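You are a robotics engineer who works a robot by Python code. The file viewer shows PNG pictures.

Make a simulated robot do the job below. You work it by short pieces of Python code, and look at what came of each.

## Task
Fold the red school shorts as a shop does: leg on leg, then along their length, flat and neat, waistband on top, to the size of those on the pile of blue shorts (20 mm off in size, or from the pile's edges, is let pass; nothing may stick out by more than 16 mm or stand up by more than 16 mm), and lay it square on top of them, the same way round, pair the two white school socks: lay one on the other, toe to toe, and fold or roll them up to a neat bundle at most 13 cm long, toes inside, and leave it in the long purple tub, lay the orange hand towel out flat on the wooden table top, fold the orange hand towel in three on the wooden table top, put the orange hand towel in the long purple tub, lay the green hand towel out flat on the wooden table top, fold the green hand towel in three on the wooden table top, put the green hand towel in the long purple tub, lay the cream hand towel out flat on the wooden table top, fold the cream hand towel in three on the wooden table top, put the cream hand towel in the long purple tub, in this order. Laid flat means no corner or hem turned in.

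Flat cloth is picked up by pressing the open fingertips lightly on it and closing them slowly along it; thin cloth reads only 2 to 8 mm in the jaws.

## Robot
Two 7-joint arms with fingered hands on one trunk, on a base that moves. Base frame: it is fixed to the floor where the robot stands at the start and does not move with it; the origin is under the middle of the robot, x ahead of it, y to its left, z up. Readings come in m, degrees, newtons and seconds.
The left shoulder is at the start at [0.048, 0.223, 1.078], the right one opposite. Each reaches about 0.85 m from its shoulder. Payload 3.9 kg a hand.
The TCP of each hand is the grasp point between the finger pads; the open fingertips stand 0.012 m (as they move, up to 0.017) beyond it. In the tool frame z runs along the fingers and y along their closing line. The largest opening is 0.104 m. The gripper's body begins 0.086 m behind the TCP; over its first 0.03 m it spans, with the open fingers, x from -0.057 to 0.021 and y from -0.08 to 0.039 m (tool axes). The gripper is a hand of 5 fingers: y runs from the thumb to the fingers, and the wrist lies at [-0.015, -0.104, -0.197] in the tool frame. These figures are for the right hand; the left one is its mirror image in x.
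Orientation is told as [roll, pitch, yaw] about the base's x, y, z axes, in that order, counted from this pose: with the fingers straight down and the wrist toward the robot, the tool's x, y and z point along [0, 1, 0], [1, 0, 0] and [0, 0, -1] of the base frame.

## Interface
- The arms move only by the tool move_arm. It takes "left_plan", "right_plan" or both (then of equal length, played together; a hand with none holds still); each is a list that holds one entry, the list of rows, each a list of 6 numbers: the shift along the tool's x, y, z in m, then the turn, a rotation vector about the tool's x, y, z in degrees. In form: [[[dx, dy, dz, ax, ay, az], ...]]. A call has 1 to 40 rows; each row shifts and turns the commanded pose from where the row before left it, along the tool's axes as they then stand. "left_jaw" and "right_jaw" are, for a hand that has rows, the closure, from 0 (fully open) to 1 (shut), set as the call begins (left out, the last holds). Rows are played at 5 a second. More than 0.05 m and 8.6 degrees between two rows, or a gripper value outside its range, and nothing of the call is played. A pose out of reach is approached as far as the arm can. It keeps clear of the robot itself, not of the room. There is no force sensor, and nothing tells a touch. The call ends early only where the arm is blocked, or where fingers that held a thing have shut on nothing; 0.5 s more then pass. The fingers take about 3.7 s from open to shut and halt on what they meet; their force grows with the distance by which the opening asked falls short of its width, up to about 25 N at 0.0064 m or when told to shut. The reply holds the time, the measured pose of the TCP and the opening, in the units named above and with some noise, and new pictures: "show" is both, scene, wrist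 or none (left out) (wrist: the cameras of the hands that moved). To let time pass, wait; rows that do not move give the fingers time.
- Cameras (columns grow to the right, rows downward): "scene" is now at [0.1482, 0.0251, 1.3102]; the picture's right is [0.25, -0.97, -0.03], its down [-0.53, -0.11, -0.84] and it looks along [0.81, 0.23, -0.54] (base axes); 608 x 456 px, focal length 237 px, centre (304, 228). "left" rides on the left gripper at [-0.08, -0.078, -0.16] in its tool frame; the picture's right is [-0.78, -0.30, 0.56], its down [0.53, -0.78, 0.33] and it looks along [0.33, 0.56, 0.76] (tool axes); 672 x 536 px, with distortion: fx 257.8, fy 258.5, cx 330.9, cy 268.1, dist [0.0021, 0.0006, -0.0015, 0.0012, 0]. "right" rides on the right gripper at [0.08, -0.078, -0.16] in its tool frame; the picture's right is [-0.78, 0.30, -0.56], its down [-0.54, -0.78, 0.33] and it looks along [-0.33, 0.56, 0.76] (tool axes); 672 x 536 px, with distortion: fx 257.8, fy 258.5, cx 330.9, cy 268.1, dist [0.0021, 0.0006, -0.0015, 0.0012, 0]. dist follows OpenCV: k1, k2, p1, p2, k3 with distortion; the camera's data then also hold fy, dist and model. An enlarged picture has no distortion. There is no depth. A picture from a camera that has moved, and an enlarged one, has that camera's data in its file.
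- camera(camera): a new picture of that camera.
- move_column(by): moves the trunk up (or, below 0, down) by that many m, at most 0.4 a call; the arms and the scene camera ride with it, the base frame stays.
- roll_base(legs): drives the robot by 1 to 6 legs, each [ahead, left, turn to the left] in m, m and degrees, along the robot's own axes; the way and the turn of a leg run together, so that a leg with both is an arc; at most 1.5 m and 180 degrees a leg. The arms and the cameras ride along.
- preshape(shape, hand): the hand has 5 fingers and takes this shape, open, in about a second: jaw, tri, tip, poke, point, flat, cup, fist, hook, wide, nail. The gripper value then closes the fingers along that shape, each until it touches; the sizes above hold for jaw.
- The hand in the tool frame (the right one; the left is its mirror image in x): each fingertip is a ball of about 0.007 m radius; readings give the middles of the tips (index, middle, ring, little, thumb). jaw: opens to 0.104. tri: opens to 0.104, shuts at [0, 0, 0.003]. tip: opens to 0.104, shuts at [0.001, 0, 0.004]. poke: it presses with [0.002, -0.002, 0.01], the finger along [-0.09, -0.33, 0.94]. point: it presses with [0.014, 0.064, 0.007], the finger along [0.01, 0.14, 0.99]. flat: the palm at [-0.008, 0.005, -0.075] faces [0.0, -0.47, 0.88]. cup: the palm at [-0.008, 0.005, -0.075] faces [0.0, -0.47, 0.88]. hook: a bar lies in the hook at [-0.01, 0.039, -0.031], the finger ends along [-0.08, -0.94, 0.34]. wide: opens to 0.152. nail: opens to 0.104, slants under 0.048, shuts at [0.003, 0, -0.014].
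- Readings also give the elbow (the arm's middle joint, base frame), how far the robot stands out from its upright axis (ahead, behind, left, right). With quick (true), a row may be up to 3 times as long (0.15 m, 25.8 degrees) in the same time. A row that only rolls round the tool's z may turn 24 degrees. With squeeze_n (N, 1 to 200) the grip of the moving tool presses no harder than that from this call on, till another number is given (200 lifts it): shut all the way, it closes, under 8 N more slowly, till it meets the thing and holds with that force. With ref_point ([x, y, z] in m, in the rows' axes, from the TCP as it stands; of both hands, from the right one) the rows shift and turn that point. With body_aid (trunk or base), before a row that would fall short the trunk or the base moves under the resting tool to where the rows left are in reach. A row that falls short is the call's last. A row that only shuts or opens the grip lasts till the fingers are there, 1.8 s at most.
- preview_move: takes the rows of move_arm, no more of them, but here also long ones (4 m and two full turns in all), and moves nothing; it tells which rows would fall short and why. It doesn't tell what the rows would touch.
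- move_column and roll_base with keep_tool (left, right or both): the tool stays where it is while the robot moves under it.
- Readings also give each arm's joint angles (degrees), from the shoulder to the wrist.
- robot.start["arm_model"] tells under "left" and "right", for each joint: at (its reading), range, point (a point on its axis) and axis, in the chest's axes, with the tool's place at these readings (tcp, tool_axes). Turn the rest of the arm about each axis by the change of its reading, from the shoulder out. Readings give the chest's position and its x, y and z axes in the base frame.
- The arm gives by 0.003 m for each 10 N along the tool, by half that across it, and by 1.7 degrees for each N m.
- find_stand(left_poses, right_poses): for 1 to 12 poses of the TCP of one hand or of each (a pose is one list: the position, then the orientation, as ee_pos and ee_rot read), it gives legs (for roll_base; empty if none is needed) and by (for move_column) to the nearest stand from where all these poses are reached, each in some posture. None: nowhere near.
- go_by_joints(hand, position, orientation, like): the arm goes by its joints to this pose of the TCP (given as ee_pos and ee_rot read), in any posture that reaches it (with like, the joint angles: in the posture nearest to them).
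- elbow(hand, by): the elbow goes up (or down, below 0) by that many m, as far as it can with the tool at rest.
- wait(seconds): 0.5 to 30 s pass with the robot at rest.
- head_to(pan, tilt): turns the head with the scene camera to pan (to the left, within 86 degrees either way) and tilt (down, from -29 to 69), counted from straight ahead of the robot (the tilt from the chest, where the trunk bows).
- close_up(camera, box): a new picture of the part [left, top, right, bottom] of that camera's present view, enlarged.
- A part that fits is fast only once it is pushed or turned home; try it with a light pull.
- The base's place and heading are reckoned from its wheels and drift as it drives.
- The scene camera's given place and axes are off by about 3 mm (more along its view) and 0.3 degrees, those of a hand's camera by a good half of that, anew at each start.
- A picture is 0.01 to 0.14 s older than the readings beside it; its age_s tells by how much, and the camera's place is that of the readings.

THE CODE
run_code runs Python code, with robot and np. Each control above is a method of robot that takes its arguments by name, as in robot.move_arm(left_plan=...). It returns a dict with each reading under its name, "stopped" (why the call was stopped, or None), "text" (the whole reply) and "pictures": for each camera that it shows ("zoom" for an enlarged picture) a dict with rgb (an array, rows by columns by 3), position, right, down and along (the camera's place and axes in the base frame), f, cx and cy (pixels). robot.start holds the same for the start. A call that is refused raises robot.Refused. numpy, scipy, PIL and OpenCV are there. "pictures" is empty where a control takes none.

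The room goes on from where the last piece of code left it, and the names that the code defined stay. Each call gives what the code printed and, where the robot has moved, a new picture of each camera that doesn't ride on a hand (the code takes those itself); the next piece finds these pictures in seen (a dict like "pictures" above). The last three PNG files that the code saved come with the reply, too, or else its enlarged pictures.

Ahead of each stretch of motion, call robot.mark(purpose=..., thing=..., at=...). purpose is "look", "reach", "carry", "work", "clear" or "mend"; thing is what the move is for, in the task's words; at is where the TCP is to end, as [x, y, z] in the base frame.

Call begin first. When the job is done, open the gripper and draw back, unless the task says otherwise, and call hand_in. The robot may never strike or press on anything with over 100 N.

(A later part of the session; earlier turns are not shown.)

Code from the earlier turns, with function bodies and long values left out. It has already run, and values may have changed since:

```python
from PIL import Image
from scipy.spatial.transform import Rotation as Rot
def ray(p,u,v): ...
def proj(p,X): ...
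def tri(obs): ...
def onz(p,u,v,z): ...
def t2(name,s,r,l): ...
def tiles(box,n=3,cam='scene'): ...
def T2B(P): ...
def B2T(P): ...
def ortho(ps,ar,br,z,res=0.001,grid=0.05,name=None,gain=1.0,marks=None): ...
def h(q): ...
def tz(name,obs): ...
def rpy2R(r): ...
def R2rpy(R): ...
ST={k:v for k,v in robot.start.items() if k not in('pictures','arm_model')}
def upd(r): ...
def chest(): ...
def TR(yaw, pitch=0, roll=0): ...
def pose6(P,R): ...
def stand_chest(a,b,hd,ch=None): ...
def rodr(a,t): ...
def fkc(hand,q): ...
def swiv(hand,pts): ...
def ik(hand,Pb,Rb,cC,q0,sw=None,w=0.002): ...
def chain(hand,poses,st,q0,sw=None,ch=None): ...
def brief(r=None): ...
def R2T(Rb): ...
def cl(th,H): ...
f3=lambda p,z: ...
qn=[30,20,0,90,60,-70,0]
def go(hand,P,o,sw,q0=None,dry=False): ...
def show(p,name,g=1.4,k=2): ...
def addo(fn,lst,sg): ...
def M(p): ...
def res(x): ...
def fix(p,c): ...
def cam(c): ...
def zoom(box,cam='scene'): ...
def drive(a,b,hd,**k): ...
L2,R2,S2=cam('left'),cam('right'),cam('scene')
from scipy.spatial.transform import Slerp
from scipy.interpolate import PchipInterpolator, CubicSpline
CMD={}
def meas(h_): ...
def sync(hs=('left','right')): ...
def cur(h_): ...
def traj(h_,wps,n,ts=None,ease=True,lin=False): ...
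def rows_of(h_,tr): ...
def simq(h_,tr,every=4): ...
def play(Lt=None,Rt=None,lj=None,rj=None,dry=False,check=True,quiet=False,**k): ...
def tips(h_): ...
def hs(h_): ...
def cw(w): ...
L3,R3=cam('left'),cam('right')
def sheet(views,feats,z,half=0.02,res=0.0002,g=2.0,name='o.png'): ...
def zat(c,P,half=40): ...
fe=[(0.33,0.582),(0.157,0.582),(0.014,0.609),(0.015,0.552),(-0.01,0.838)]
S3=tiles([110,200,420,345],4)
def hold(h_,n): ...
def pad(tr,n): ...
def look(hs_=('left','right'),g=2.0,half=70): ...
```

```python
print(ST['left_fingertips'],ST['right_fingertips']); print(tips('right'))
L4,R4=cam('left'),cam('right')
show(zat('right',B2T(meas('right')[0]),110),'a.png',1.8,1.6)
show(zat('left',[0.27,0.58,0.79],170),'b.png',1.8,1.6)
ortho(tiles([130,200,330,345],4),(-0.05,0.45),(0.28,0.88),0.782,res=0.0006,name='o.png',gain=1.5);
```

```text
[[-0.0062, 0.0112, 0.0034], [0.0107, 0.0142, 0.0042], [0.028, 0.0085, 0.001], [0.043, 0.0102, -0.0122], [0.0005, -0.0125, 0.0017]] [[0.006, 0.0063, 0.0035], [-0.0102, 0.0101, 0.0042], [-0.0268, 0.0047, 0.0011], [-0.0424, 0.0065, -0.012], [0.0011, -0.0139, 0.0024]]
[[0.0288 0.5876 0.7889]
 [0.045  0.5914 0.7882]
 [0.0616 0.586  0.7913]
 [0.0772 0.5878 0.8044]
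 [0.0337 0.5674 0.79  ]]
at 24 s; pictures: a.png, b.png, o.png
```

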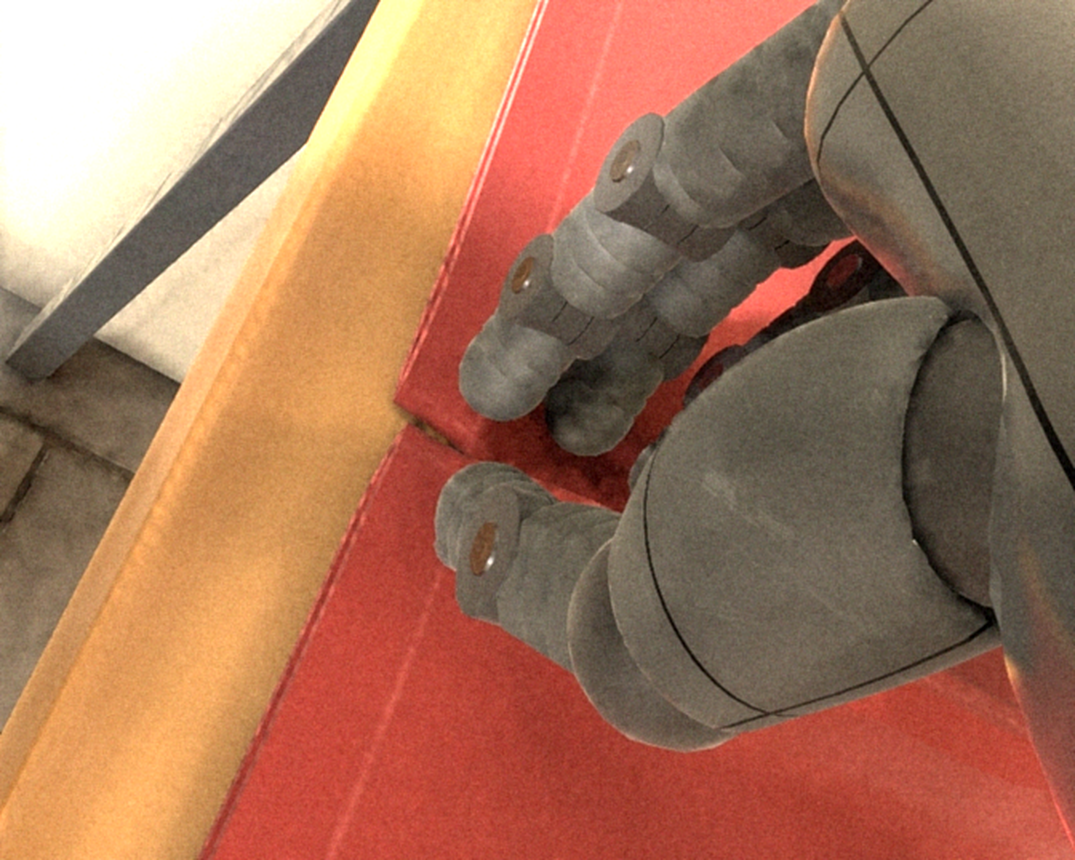

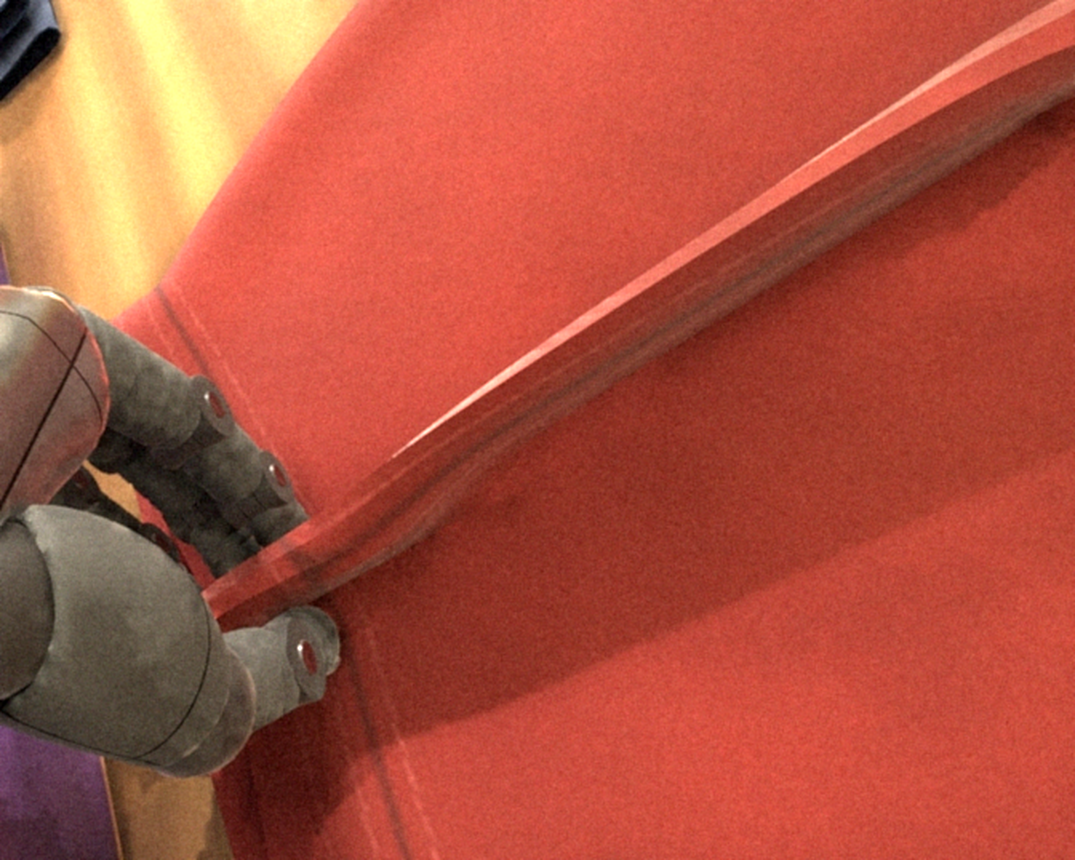

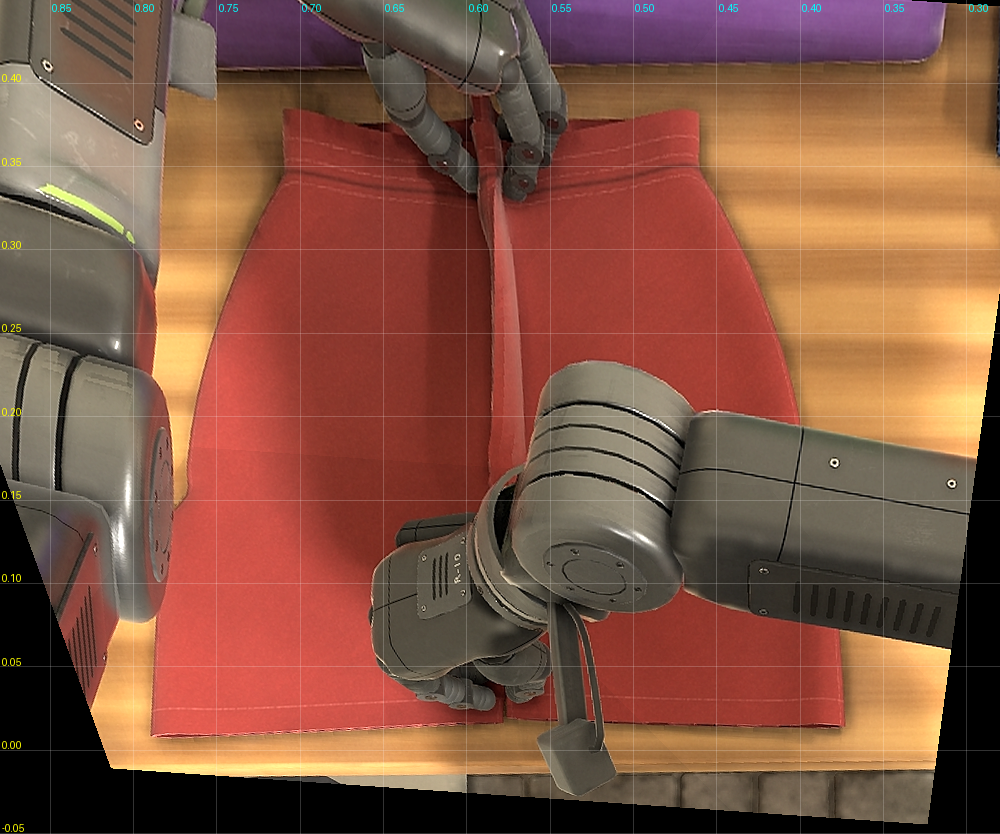

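```python
robot.mark(purpose='mend',thing='red school shorts',at=list(T2B([0.05,0.58,0.835])))
play(hold('left',2),traj('right',[([0.037,0.58,0.812],None)],2),lj=1.0)
play(None,pad(traj('right',[([0.055,0.579,0.84],None)],5),12),rj=cw(0.09))
show(zat('right',[0.08,0.58,0.79],130),'a.png',1.8,1.6)
show(zat('left',[0.15,0.58,0.79],90),'b.png',1.8,1.6)
```

```text
t 24.8
l P [0.338  0.5826 0.7932] dev mm [-0.  -0.4  1.7] ypr [-90.   -0.   -0.2] w 0.0051 tipz [781.7 783.5 785.6 798.  785.6] q [ 44  22 -14  50  62 -88 -86] elb [0.05 0.7  1.  ]
r P [0.0365 0.5794 0.8123] dev mm [-0.5 -0.6  0.3] ypr [90.  -0.   0.1] w 0.0244 tipz [800.8 800.8 802.7 818.1 802.4] q [ 50  -3 -87  90  55 -57 -10] elb [-0.01  0.18  1.  ]
t 27.3
r P [0.055  0.5785 0.8403] dev mm [-0.  -0.5  0.3] ypr [90.  -0.   0.1] w 0.0913 tipz [829.  830.  832.3 849.8 829.4] q [ 56  -3 -88  90  61 -57  -9] elb [0.01 0.18 1.03]
at 27 s; pictures: scene, a.png, b.png
```

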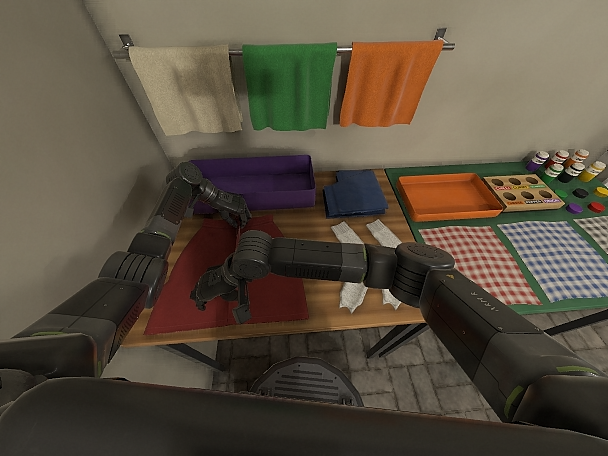

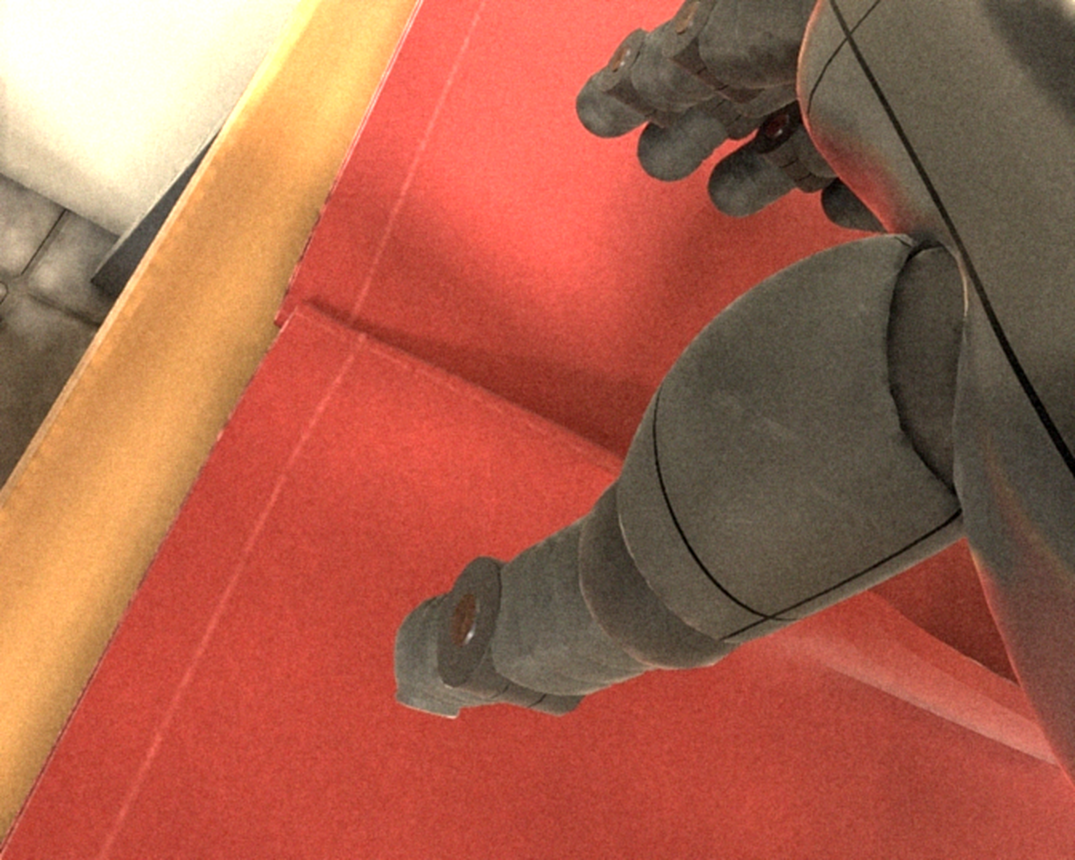

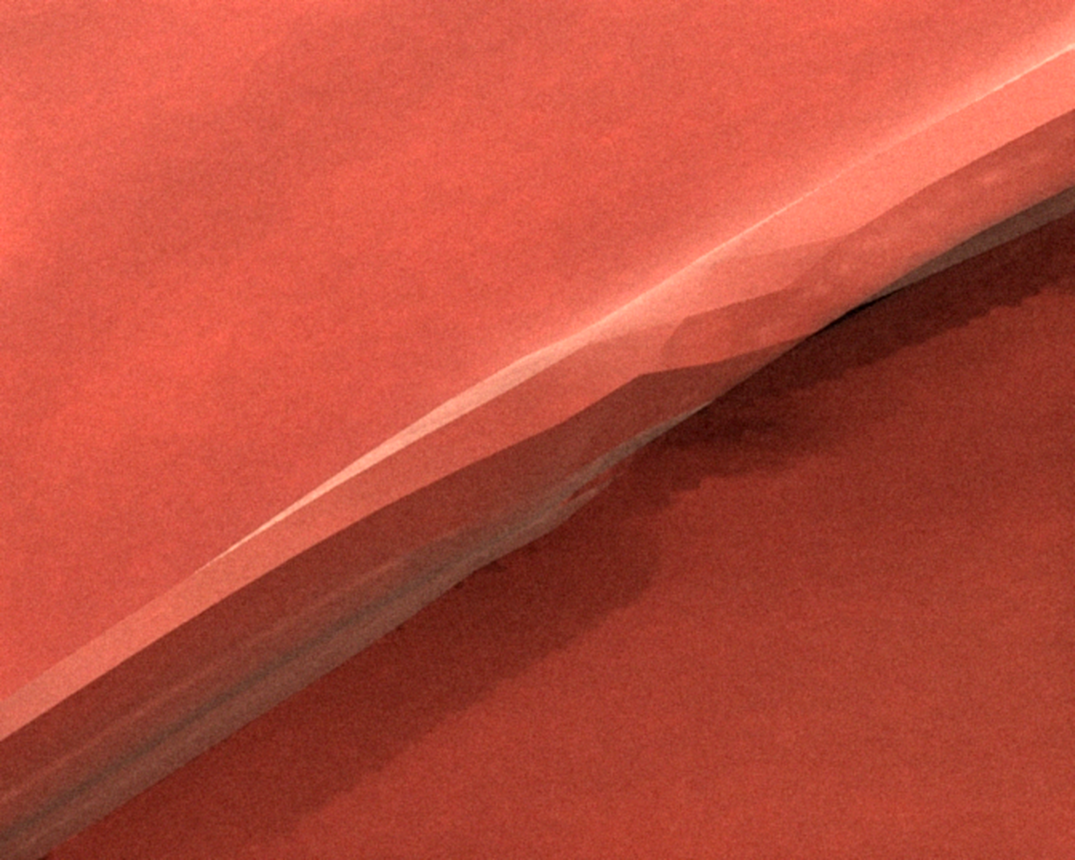

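```python
ortho(tiles([130,200,330,345],4),(-0.05,0.45),(0.28,0.88),0.784,res=0.0006,name='o.png',gain=1.5)
ortho(cam('left'),(-0.05,0.45),(0.28,0.88),0.784,res=0.0006,name='a.png',gain=2.2)
ortho(cam('right'),(-0.05,0.45),(0.28,0.88),0.784,res=0.0006,name='b.png',gain=2.0);
```

```text
at 27 s; pictures: o.png, a.png, b.png
```

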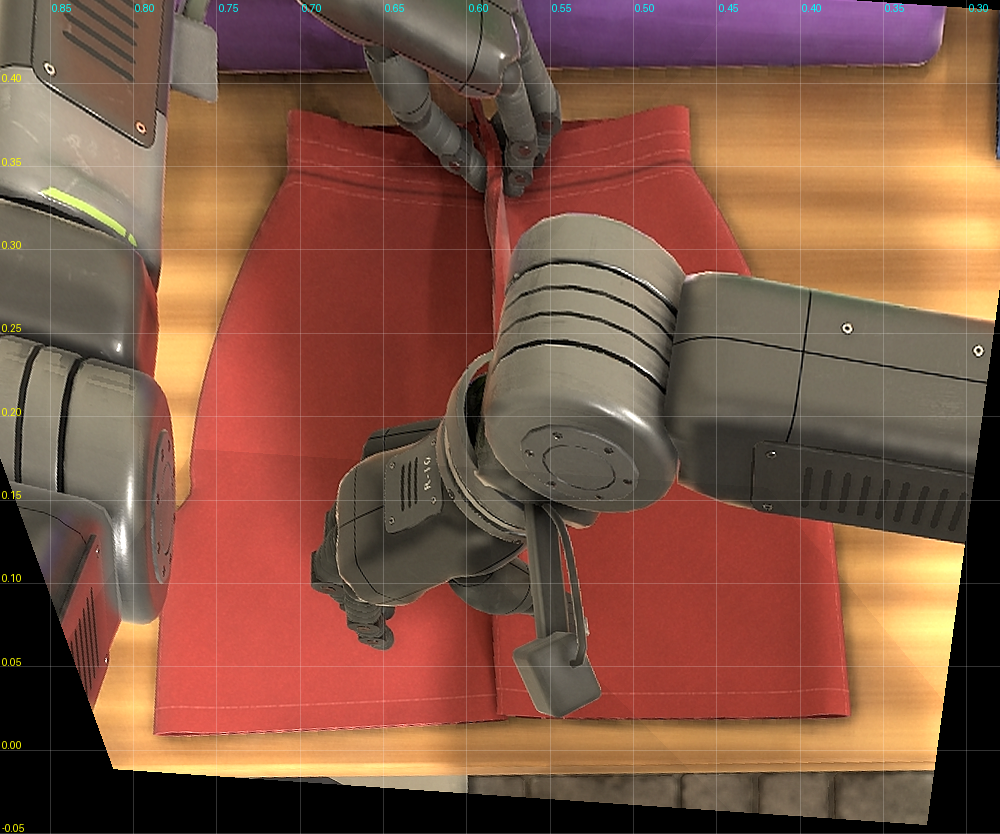

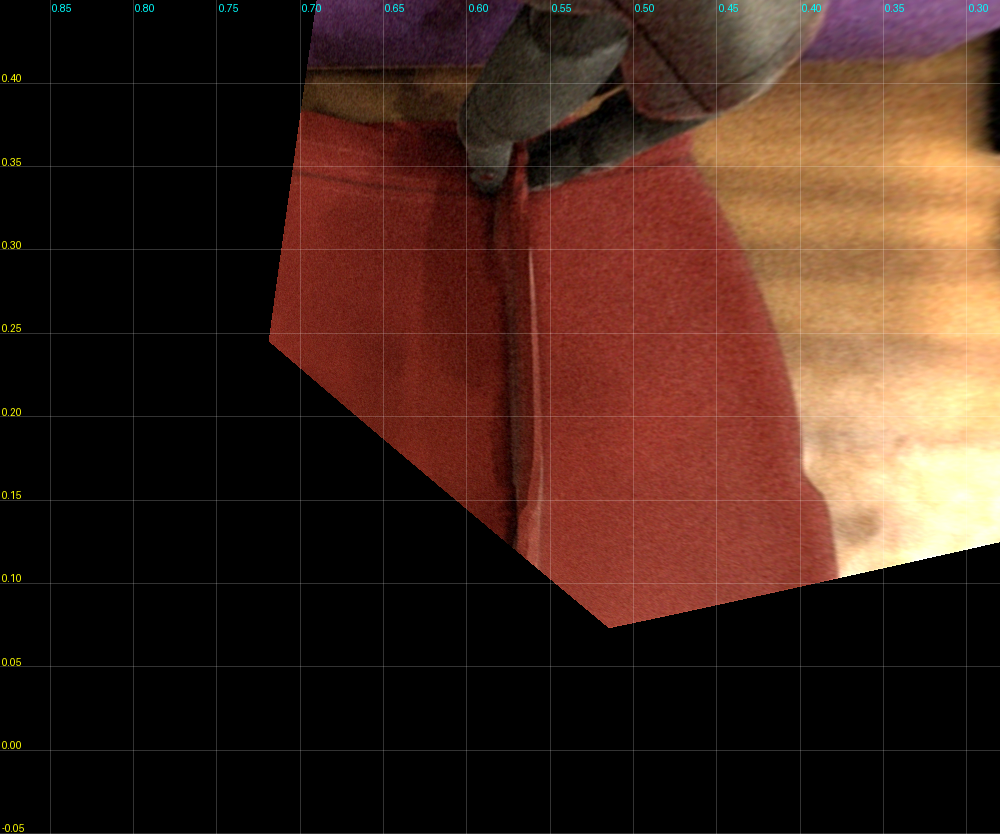

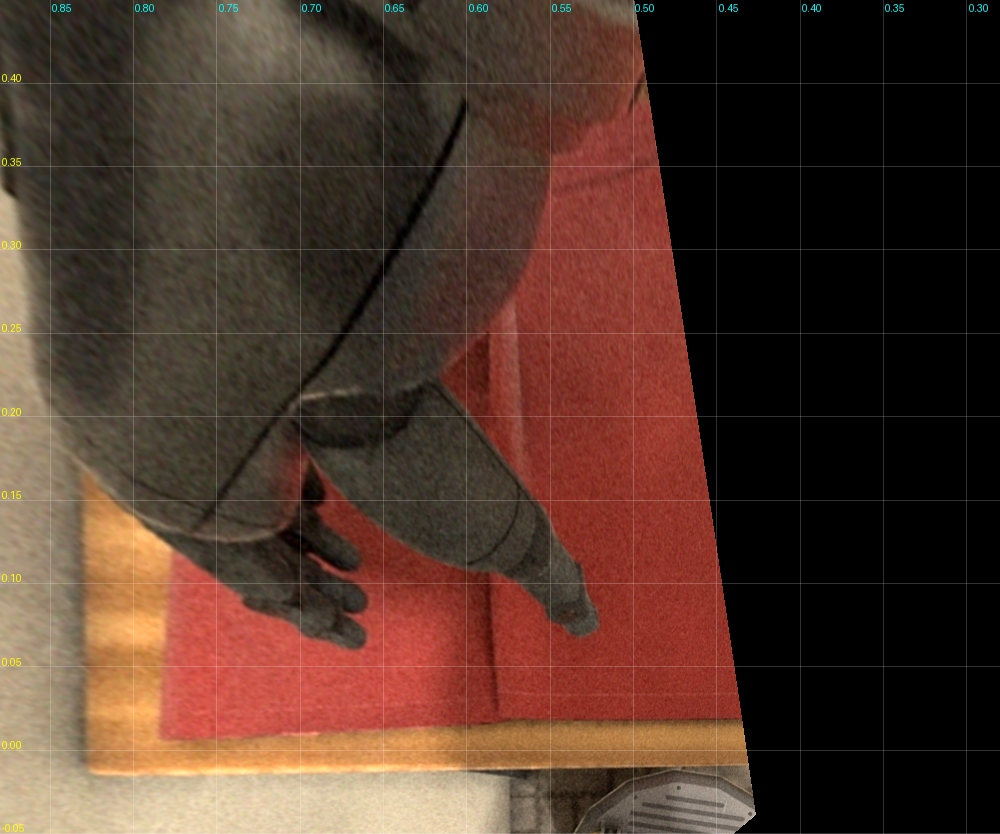

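```python
for st in [(-0.20,0.37,45),(-0.22,0.36,35)]:
    print(st)
    chain('left',[([0.045,0.755,0.793],(90,)),([0.045,0.58,0.99],(85,)),([0.045,0.42,0.80],(80,)),([0.045,0.38,0.80],(70,25))],st,[30,20,0,90,-30,-80,60],40)
    chain('right',[([0.35,0.675,0.793],(85,)),([0.35,0.59,0.92],(85,)),([0.35,0.50,0.80],(85,25))],st,qn,50)
print('stage 2')
for st in [(-0.22,0.38,-10),(-0.22,0.36,10)]:
    chain('left',[([0.17,0.585,0.793],(-150,)),([0.17,0.585,0.93],(-150,)),([0.2,0.52,1.03],(-110,)),([0.2,0.45,1.03],(-65,))],st,[30,20,0,90,60,-90,-90],60)
    chain('right',[([0.17,0.42,0.793],(-25,)),([0.17,0.42,0.93],(-25,)),([0.31,0.40,1.03],(20,)),([0.365,0.45,1.03],(65,))],st,qn,45)
```

```text
(-0.2, 0.37, 45)
l [0.045, 0.755, 0.793] (90,) q [  33   13  -57   94   -4 -106   93] err 0.000 0.0 elb [-0.27  0.71  0.95] wr [0.03 0.65 0.99] sw 40
l [0.045, 0.58, 0.99] (85,) q [  94   -1  -98  114   73 -115  152] err 0.000 0.0 elb [-0.1   0.75  1.23] wr [0.02 0.48 1.19] sw 98
l [0.045, 0.42, 0.8] (80,) q [  59  -23 -113   90   45 -115  154] err 0.001 0.3 elb [-0.08  0.61  1.05] wr [0.01 0.32 1.  ] sw 76
l [0.045, 0.38, 0.8] (70, 25) q [   2  -23  -90   73  -61 -115   97] err 0.001 0.4 elb [-0.24  0.44  0.92] wr [-0.03  0.22  0.93] sw 2
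r [0.35, 0.675, 0.793] (85,) q [ 48  23 -44  58  60 -53 -26] err 0.000 0.0 elb [0.21 0.3  1.02] wr [0.36 0.57 0.99] sw 50
r [0.35, 0.59, 0.92] (85,) q [ 44  39 -33  88  62 -72 -16] err 0.000 0.0 elb [0.24 0.22 1.04] wr [0.36 0.48 1.12] sw 50
r [0.35, 0.5, 0.8] (85, 25) q [  6  39  -7  86  89 -44 -60] err 0.000 0.0 elb [0.14 0.11 0.96] wr [0.35 0.32 0.93] sw 50
(-0.22, 0.36, 35)
l [0.045, 0.755, 0.793] (90,) q [  29   19  -49   98   -4 -108   95] err 0.000 0.0 elb [-0.26  0.72  0.95] wr [0.03 0.65 0.99] sw 40
l [0.045, 0.58, 0.99] (85,) q [  95    8  -99  116   75 -115  156] err 0.000 0.0 elb [-0.09  0.76  1.24] wr [0.02 0.48 1.19] sw 99
l [0.045, 0.42, 0.8] (80,) q [  61  -17 -110   90   48 -115  158] err 0.000 0.0 elb [-0.06  0.61  1.06] wr [0.01 0.32 1.  ] sw 78
l [0.045, 0.38, 0.8] (70, 25) q [  61  -23 -122   89   37 -115  154] err 0.031 15.1 elb [-0.05  0.57  1.06] wr [-0.03  0.29  0.96] sw 85
r [0.35, 0.675, 0.793] (85,) q [ 64   2 -52  20  75 -48 -49] err 0.000 0.0 elb [0.16 0.36 1.08] wr [0.36 0.57 0.99] sw 50
r [0.35, 0.59, 0.92] (85,) q [ 58  25 -45  69  65 -69 -24] err 0.000 0.0 elb [0.2  0.23 1.06] wr [0.36 0.48 1.12] sw 50
r [0.35, 0.5, 0.8] (85, 25) q [ 27  35 -28  72  95 -44 -66] err 0.000 0.0 elb [0.13 0.12 0.98] wr [0.35 0.32 0.93] sw 50
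stage 2
l [0.17, 0.585, 0.793] (-150,) q [  32   42  -39   84   84 -105 -112] err 0.000 0.0 elb [0.01 0.78 1.01] wr [0.27 0.62 0.99] sw 60
l [0.17, 0.585, 0.93] (-150,) q [  44   48  -38   97  100 -113  -96] err 0.000 0.0 elb [0.03 0.8  1.06] wr [0.27 0.62 1.13] sw 60
l [0.2, 0.52, 1.03] (-110,) q [ 56  51 -40 104 105 -94 -53] err 0.000 0.0 elb [0.05 0.81 1.11] wr [0.25 0.61 1.23] sw 60
l [0.2, 0.45, 1.03] (-65,) q [ 54  48 -41 121  75 -81   4] err 0.000 0.0 elb [0.06 0.8  1.09] wr [0.17 0.55 1.23] sw 60
r [0.17, 0.42, 0.793] (-25,) q [  41   -4  -80   87    1 -100   92] err 0.000 0.0 elb [-0.03  0.17  0.97] wr [0.07 0.45 0.99] sw 45
r [0.17, 0.42, 0.93] (-25,) q [  62   -5  -82   99   25 -115  100] err 0.000 0.0 elb [0.04 0.16 1.06] wr [0.07 0.45 1.13] sw 63
r [0.31, 0.4, 1.03] (20,) q [ 65  -3 -52  82  34 -89  30] err 0.000 0.0 elb [0.05 0.14 1.09] wr [0.22 0.35 1.23] sw 45
r [0.365, 0.45, 1.03] (65,) q [ 80 -16 -49  35  67 -73 -35] err 0.000 0.0 elb [0.07 0.21 1.17] wr [0.33 0.35 1.23] sw 45
l [0.17, 0.585, 0.793] (-150,) q [  53   20  -60   60   83 -107 -125] err 0.000 0.0 elb [-0.02  0.72  1.03] wr [0.27 0.62 0.99] sw 60
l [0.17, 0.585, 0.93] (-150,) q [  64   26  -60   74   97 -115 -110] err 0.000 0.0 elb [-0.    0.76  1.09] wr [0.27 0.62 1.13] sw 63
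l [0.2, 0.52, 1.03] (-110,) q [ 71  27 -56  83 104 -98 -65] err 0.000 0.0 elb [0.01 0.76 1.13] wr [0.25 0.61 1.23] sw 60
l [0.2, 0.45, 1.03] (-65,) q [ 66  28 -56 104  79 -79  -9] err 0.000 0.0 elb [-0.    0.77  1.1 ] wr [0.17 0.55 1.23] sw 60
r [0.17, 0.42, 0.793] (-25,) q [  38    8  -72   96    1 -109  101] err 0.000 0.0 elb [0.03 0.15 0.96] wr [0.07 0.45 0.99] sw 45
r [0.17, 0.42, 0.93] (-25,) q [  75   11  -91  109   45 -115  126] err 0.000 0.0 elb [0.14 0.16 1.13] wr [0.07 0.45 1.13] sw 81
r [0.31, 0.4, 1.03] (20,) q [ 60  16 -45  99  31 -98  40] err 0.000 0.0 elb [0.12 0.12 1.06] wr [0.22 0.35 1.23] sw 45
r [0.365, 0.45, 1.03] (65,) q [ 69  11 -45  67  61 -80 -15] err 0.000 0.0 elb [0.14 0.15 1.11] wr [0.33 0.35 1.23] sw 45
at 27 s; pictures: none, as the robot has not moved
```

```python
robot.mark(purpose='reach',thing='red school shorts',at=list(T2B([0.085,0.581,0.794])))
Rt=traj('right',[([0.08,0.581,0.825],(35,)),([0.085,0.581,0.808],(30,))],15,ts=[0.7,1])
play(None,Rt,rj=0.97)
play(None,traj('right',[([0.085,0.581,0.7935],None)],3))
look(('right',),half=100)
```

```text
t 30.8
r P [0.0852 0.5808 0.8082] dev mm [ 0.2 -0.2  0.2] ypr [29.9 -0.   0. ] w 0.0044 tipz [798.1 798.3 801.  812.5 798. ] q [ 44  -9 -89  91  12 -77  58] elb [-0.03  0.21  0.98]
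t 31.8
r P [0.0846 0.5808 0.7946] dev mm [-0.4 -0.2  1.1] ypr [29.9 -0.   0. ] w 0.0041 tipz [783.5 783.9 787.4 798.9 784.4] q [ 42  -8 -89  89  11 -75  58] elb [-0.04  0.21  0.98]
at 32 s; pictures: scene, a.png
```

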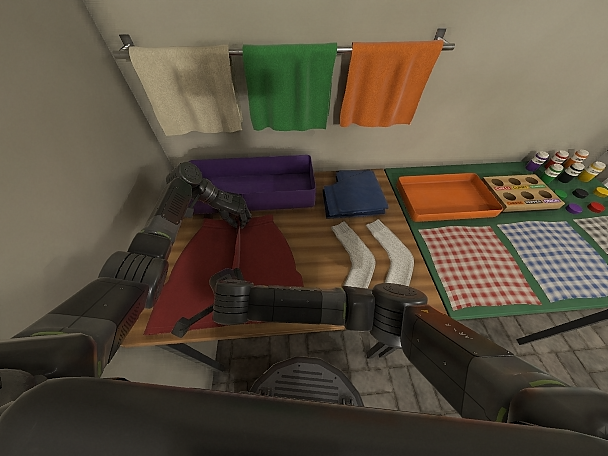

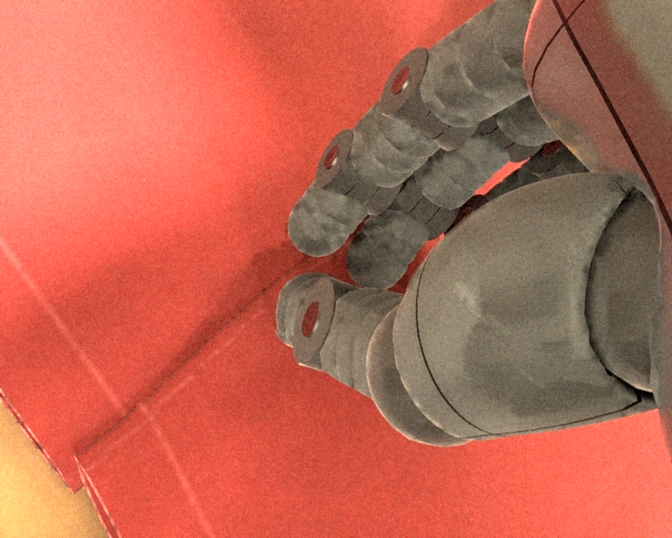

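```python
thk=[0,15,30,45,60,75,90]; Wa=PchipInterpolator(thk,[0.338,0.322,0.30,0.283,0.268,0.243,0.192]); Wb=PchipInterpolator(thk,[0.583,0.618,0.65,0.67,0.678,0.68,0.68])
def spin(t0,t1,n,zl=0.796,zr=0.7935):
    s=np.arange(1,n+1)/n; s=0.5*s+0.5*(0.5-0.5*np.cos(np.pi*s)); Lt=[];Rt=[]
    for th in t0+(t1-t0)*s:
        W=np.array([Wa(th),Wb(th)]); c_,s_=np.cos(np.radians(th)),np.sin(np.radians(th)); P=W+np.array([[c_,-s_],[s_,c_]])@np.array([-0.253,-0.002])
        Lt.append((T2B([*W,zl]),TR(-90+th))); Rt.append((T2B([*P,zr]),TR(30+th*80/90)))
    return Lt,Rt
def top(name='o.png',ar=(-0.1,0.47),br=(0.22,0.88),z=0.784,res=0.0006,g=1.5,n=3,marks=None):
    p=cam('scene'); uv=proj(p,T2B(np.array([[a,b,z] for a in ar for b in br])))
    box=[max(0,uv[:,0].min()),max(0,uv[:,1].min()),min(608,uv[:,0].max()),min(456,uv[:,1].max())]
    global LT; LT=tiles(box,n); return ortho(LT,ar,br,z,res=res,name=name,gain=g,marks=marks)
robot.mark(purpose='work',thing='red school shorts',at=list(T2B([0.192,0.68,0.796])))
play(*spin(0,90,36),dry=True)
play(*spin(0,30,12)); top();
```

```text
left max step 0.008 m 3.2 deg
right max step 0.011 m 2.9 deg
every row is in reach
  l 3 [ 39  24 -11  57  62 -87 -79] e 0.000 elb [0.03 0.72 0.99] wr [0.34 0.7  0.99]
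  l 7 [ 33  26  -7  65  61 -84 -71] e 0.000 elb [0.01 0.74 0.98] wr [0.31 0.72 0.99]
  l 11 [ 25  28  -2  75  59 -81 -60] e 0.000 elb [-0.03  0.75  0.96] wr [0.27 0.74 0.99]
  l 15 [ 17  29   3  84  55 -77 -48] e 0.000 elb [-0.06  0.76  0.95] wr [0.24 0.75 0.99]
  l 19 [ 11  27   7  91  47 -74 -35] e 0.000 elb [-0.09  0.76  0.93] wr [0.2  0.75 0.99]
  l 23 [  6  24  10  99  38 -73 -23] e 0.000 elb [-0.12  0.75  0.92] wr [0.18 0.74 0.99]
  l 27 [  2  20  12 106  28 -74 -12] e 0.000 elb [-0.14  0.73  0.91] wr [0.15 0.72 0.99]
  l 31 [ -3  15  14 112  20 -75  -4] e 0.000 elb [-0.17  0.71  0.9 ] wr [0.12 0.71 0.99]
  l 35 [ -7  11  15 118  14 -76   1] e 0.000 elb [-0.2   0.69  0.9 ] wr [0.09 0.7  0.99]
  r 3 [ 44  -5 -90  92  14 -72  54] e 0.000 elb [-0.03  0.19  0.98] wr [0.   0.5  0.99]
  r 7 [ 46   0 -91  96  19 -67  47] e 0.000 elb [-0.02  0.17  0.99] wr [0.01 0.47 0.99]
  r 11 [ 50   4 -92  98  28 -60  37] e 0.000 elb [-0.01  0.14  1.  ] wr [0.03 0.44 0.99]
  r 15 [ 55   9 -94  97  41 -51  22] e 0.000 elb [-0.    0.11  1.02] wr [0.06 0.4  0.99]
  r 19 [ 61  12 -96  91  62 -43  -2] e 0.000 elb [0.01 0.09 1.05] wr [0.11 0.37 0.99]
  r 23 [ 63  12 -93  81  83 -45 -32] e 0.000 elb [0.02 0.09 1.06] wr [0.16 0.35 0.99]
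  r 27 [ 63   9 -89  71  94 -53 -55] e 0.000 elb [0.02 0.1  1.06] wr [0.21 0.33 0.99]
  r 31 [ 63   6 -86  63 100 -60 -68] e 0.000 elb [0.03 0.12 1.06] wr [0.23 0.33 0.99]
  r 35 [ 63   4 -86  58 102 -64 -76] e 0.000 elb [0.03 0.13 1.06] wr [0.24 0.33 0.99]
t 34.6
l P [0.2996 0.6497 0.7968] dev mm [-0.4 -0.3  0.8] ypr [-60.   -0.1  -0. ] w 0.0014 tipz [785.7 786.  789.3 802.1 787.8] q [ 22  29  -1  78  58 -80 -56] elb [-0.04  0.76  0.96]
r P [0.082  0.5223 0.7946] dev mm [0.1 0.6 1.1] ypr [56.7 -0.   0.2] w 0.0037 tipz [783.5 783.3 787.3 798.7 784.4] q [ 52   6 -92  98  32 -57  33] elb [-0.01  0.13  1.01]
at 35 s; pictures: scene, o.png
```

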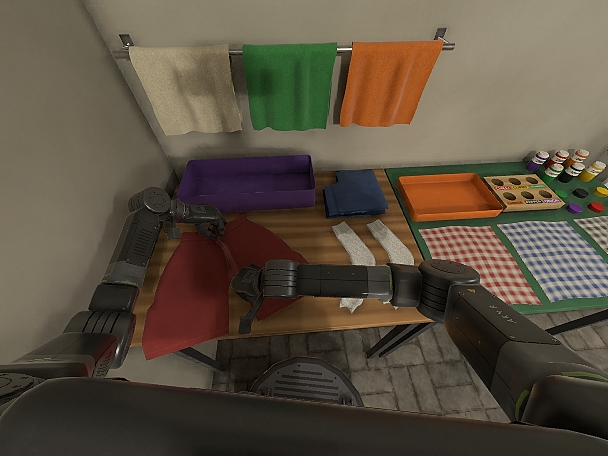

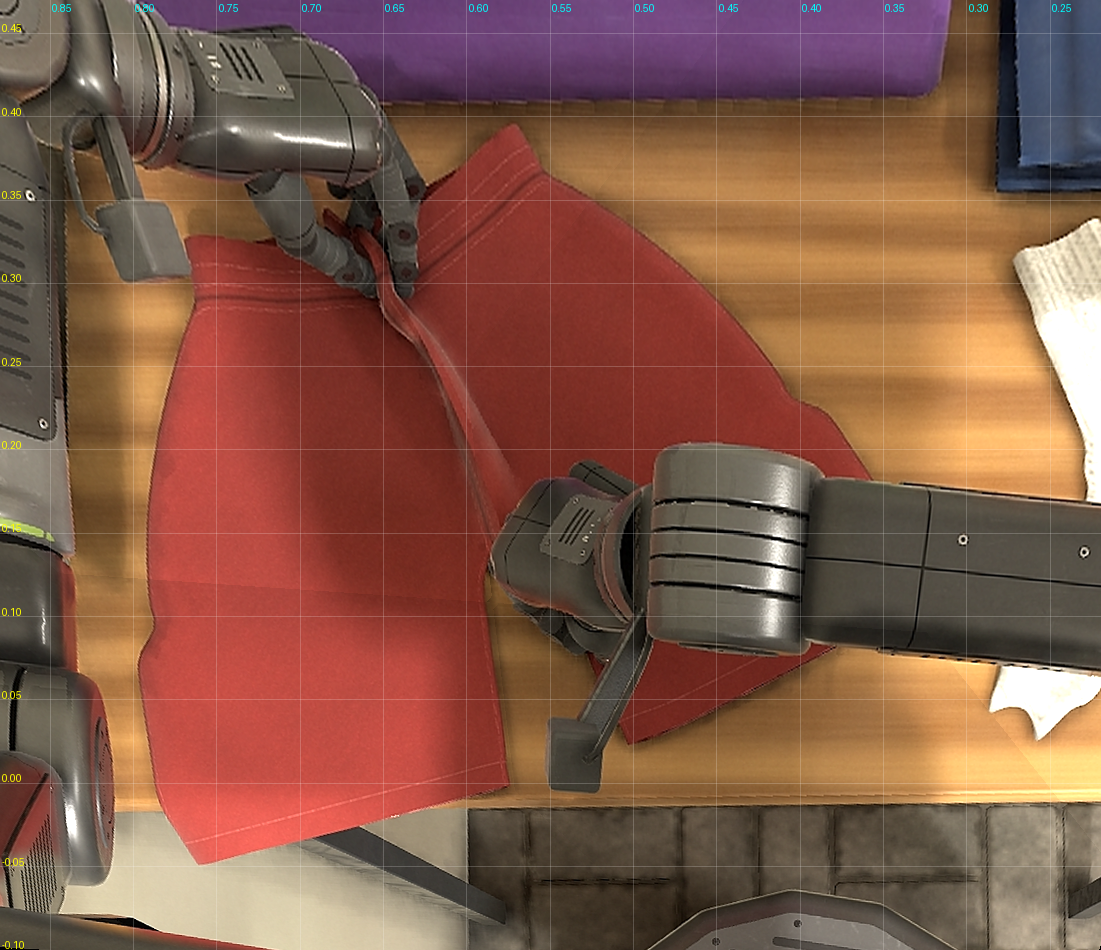

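```python
play(*spin(30,90,24,zl=0.7955)); top(n=3);
```

```text
t 40.6
l P [0.1922 0.6802 0.796 ] dev mm [0.2 0.2 0.5] ypr [-0.3  0.2 -0. ] w 0.0 tipz [785.1 784.4 789.3 800.8 787.2] q [ -7  13  14 118  14 -75   2] elb [-0.2  0.7  0.9]
r P [0.1932 0.4274 0.7944] dev mm [-0.8  0.4  0.9] ypr [110.   -0.    0.1] w 0.003 tipz [783.3 783.1 787.2 798.6 784.2] q [ 65   4 -88  58 104 -63 -76] elb [0.03 0.13 1.07]
at 41 s; pictures: scene, o.png
```

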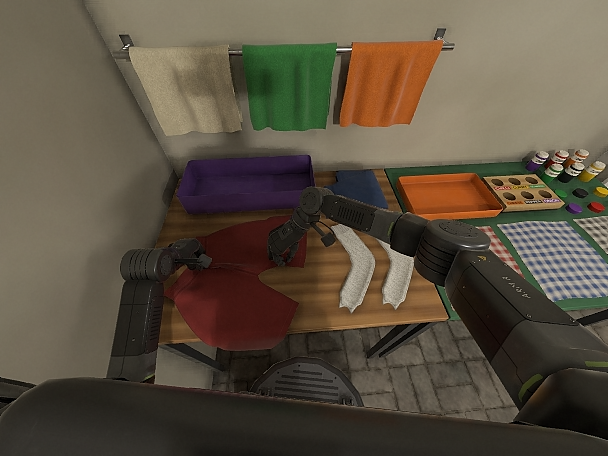

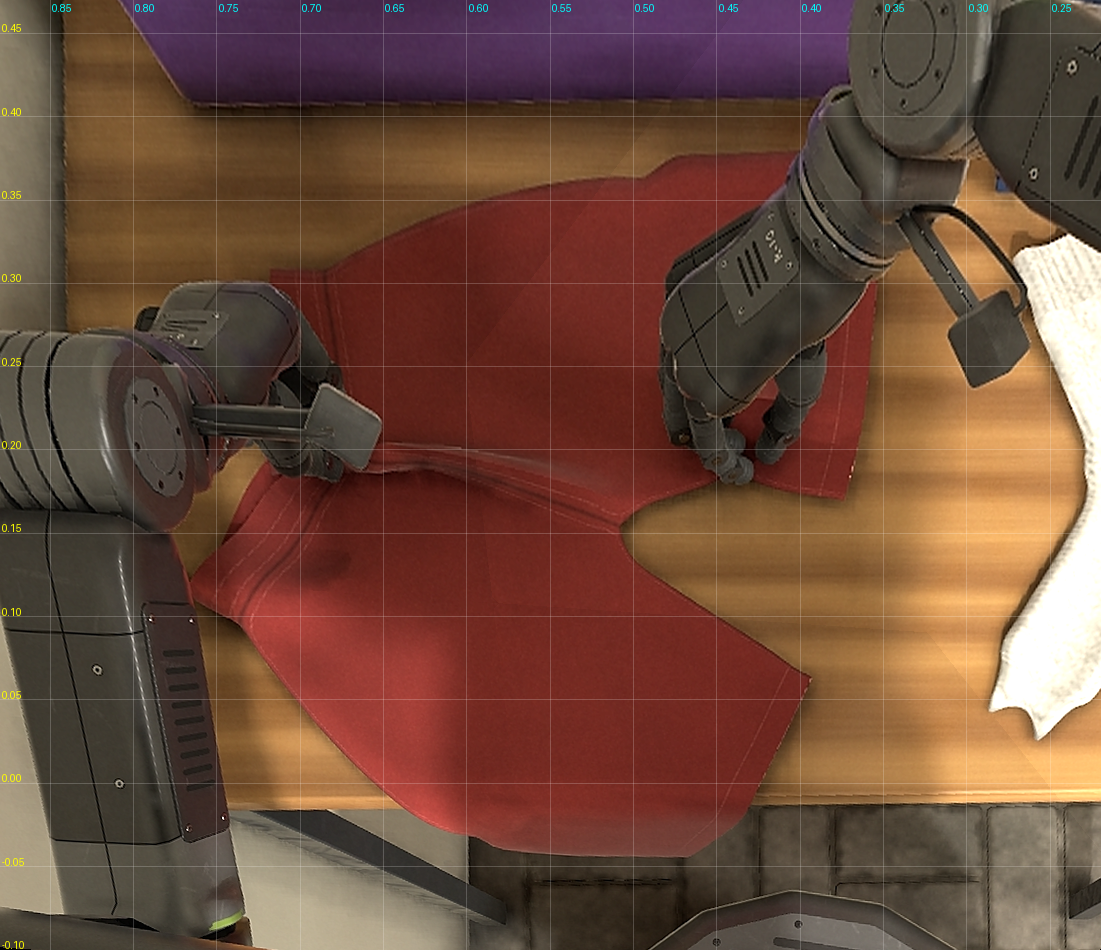

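```python
robot.mark(purpose='mend',thing='red school shorts',at=list(T2B([0.148,0.398,0.792])))
Rt=traj('right',[([0.185,0.428,0.825],(100,)),([0.04,0.452,0.83],(20,)),([0.015,0.455,0.812],(10,)),([0.015,0.455,0.7925],(10,))],20,ts=[0.17,0.72,0.86,1])
play(None,Rt)
W=np.array([0.192,0.68]); wp=[]
for th in (10,20,29):
    c_,s_=np.cos(np.radians(th)),np.sin(np.radians(th)); P=W+np.array([[c_,-s_],[s_,c_]])@(np.array([0.015,0.455])-W); wp.append(([*P,0.7918],(10+th*0.7,)))
play(None,traj('right',wp,12)); top();
```

```text
right max step 0.022 m 11.5 deg
Traceback (most recent call last):
  File "code28", line 4, in <module>
    play(None,Rt)
    ~~~~^^^^^^^^^
  File "code17", line 55, in play
    r=robot.move_arm(**a,**k); upd(r)
Refused: row 8 steps farther than a row can; nothing moved
at 41 s; pictures: scene
```

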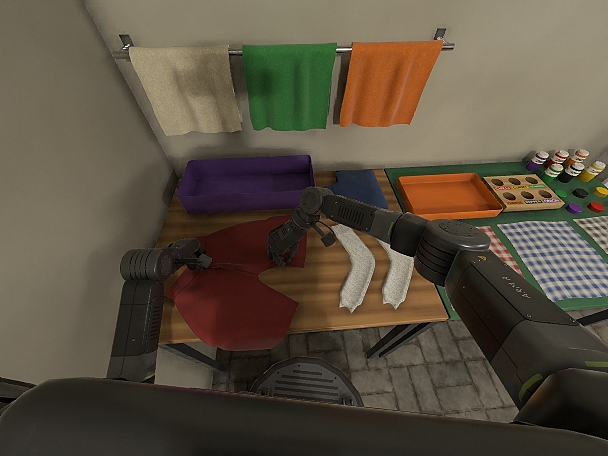

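```python
_play=play
def play(Lt=None,Rt=None,**k):
    trs={h_:t for h_,t in(('left',Lt),('right',Rt)) if t is not None}
    n=max(len(t) for t in trs.values()); trs={h_:pad(list(t),n) for h_,t in trs.items()}
    # stretch time smoothly where a row would be too long
    cost=np.ones(n)
    for h_,t in trs.items():
        rw=np.array(rows_of(h_,t)); cost=np.maximum(cost,np.maximum(np.linalg.norm(rw[:,:3],axis=1)/0.046,np.linalg.norm(rw[:,3:],axis=1)/8.0))
    if cost.max()>1:
        cs=np.r_[0,np.cumsum(cost)]; m=int(np.ceil(cs[-1])); u=np.interp(np.arange(1,m+1)*cs[-1]/m,cs,np.arange(n+1))
        for h_,t in trs.items():
            full=[CMD[h_]]+t; Ps=np.array([p for p,_ in full]); sl=Slerp(np.arange(n+1),Rot.from_matrix(np.array([R for _,R in full])))
            trs[h_]=[(np.array([np.interp(x,np.arange(n+1),Ps[:,j]) for j in range(3)]),sl(min(x,n)).as_matrix()) for x in u]
    return _play(trs.get('left'),trs.get('right'),**k)
robot.mark(purpose='mend',thing='red school shorts',at=list(T2B([0.148,0.398,0.792])))
play(None,Rt)
W=np.array([0.192,0.68]); wp=[]
for th in (10,20,29):
    c_,s_=np.cos(np.radians(th)),np.sin(np.radians(th)); P=W+np.array([[c_,-s_],[s_,c_]])@(np.array([0.015,0.455])-W); wp.append(([*P,0.7918],(10+th*0.7,)))
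play(None,traj('right',wp,12)); top();
```

```text
t 45.3
r P [0.0139 0.4561 0.7936] dev mm [-1.1  1.1  1.1] ypr [10.   0.3 -0. ] w 0.0028 tipz [783.1 782.3 786.4 798.  783.4] q [ 41   8 -98 115   1 -95  84] elb [-0.06  0.12  0.96]
t 48.9
r P [0.1461 0.3979 0.7926] dev mm [-0.2  0.5  0.8] ypr [30.1  0.1 -0.2] w 0.0018 tipz [781.7 782.1 786.  797.6 783.2] q [ 57  21 -94 104  24 -60  58] elb [-0.02  0.04  1.04]
at 49 s; pictures: scene, o.png
```

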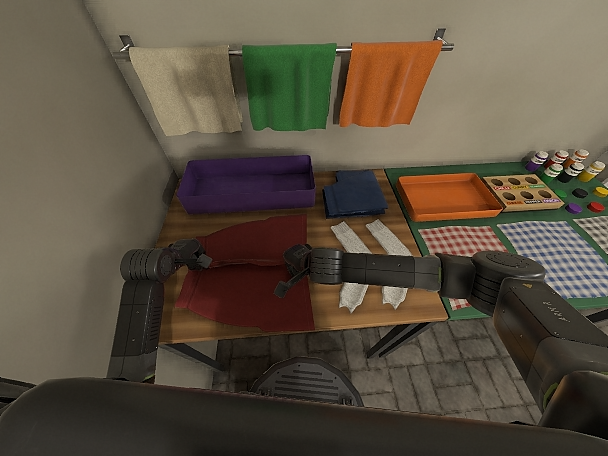

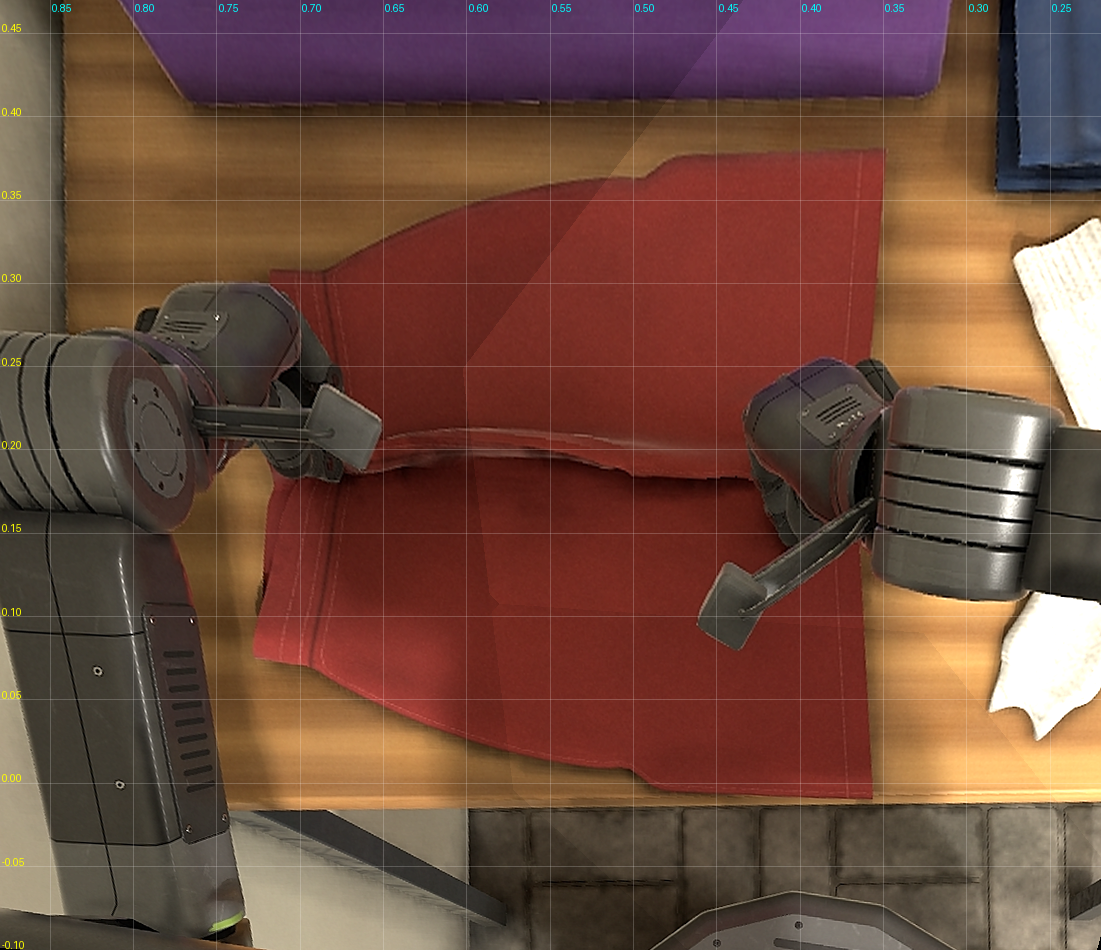

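```python
robot.mark(purpose='reach',thing='red school shorts',at=list(T2B([0.114,0.705,0.792])))
Lt=hold('left',3)+traj('left',[([0.188,0.682,0.835],None),([0.125,0.702,0.835],None),([0.114,0.705,0.805],(0,))],11)
Rt=traj('right',[([0.138,0.396,0.825],None),([0.045,0.381,0.825],(3,)),([0.031,0.379,0.805],(0,))],14)
play(Lt,Rt,lj=cw(0.05),rj=cw(0.05))
play(traj('left',[([0.114,0.705,0.7918],None)],3),traj('right',[([0.031,0.379,0.7915],None)],3))
print(tips('left'),tips('right')); look(half=100)
```

```text
t 52.8
l P [0.1142 0.7043 0.8054] dev mm [ 0.2 -0.7  0.4] ypr [-0.3  0.3 -0.1] w 0.0501 tipz [795.5 795.3 799.4 811.2 795.4] q [-22  13  21 129  20 -73   1] elb [-0.28  0.72  0.92]
r P [0.0309 0.3792 0.8053] dev mm [-0.1  0.2  0.3] ypr [-0.2  0.3  0.1] w 0.0495 tipz [794.5 793.8 798.7 810.3 795.3] q [ 43  19 -96 123   3 -98  90] elb [-0.06  0.06  0.98]
t 53.8
l P [0.1147 0.7046 0.794 ] dev mm [ 0.7 -0.4  2.2] ypr [-0.3  0.4  0. ] w 0.0504 tipz [784.1 783.3 788.1 799.9 784. ] q [-22  13  21 128  20 -70   0] elb [-0.28  0.72  0.92]
r P [0.0313 0.3791 0.7934] dev mm [0.3 0.1 1.9] ypr [-0.2  0.6  0.1] w 0.0497 tipz [782.7 782.1 787.  798.6 783.3] q [ 42  19 -97 121   2 -96  90] elb [-0.07  0.06  0.98]
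[[0.1472 0.6985 0.7911]
 [0.1474 0.7153 0.7903]
 [0.1469 0.7325 0.7951]
 [0.1496 0.747  0.8069]
 [0.0813 0.7043 0.791 ]] [[ 0.0633  0.3845  0.7897]
 [ 0.0627  0.368   0.7891]
 [ 0.0645  0.3506  0.794 ]
 [ 0.0654  0.3371  0.8056]
 [-0.001   0.3799  0.7903]]
at 54 s; pictures: scene, a.png
```

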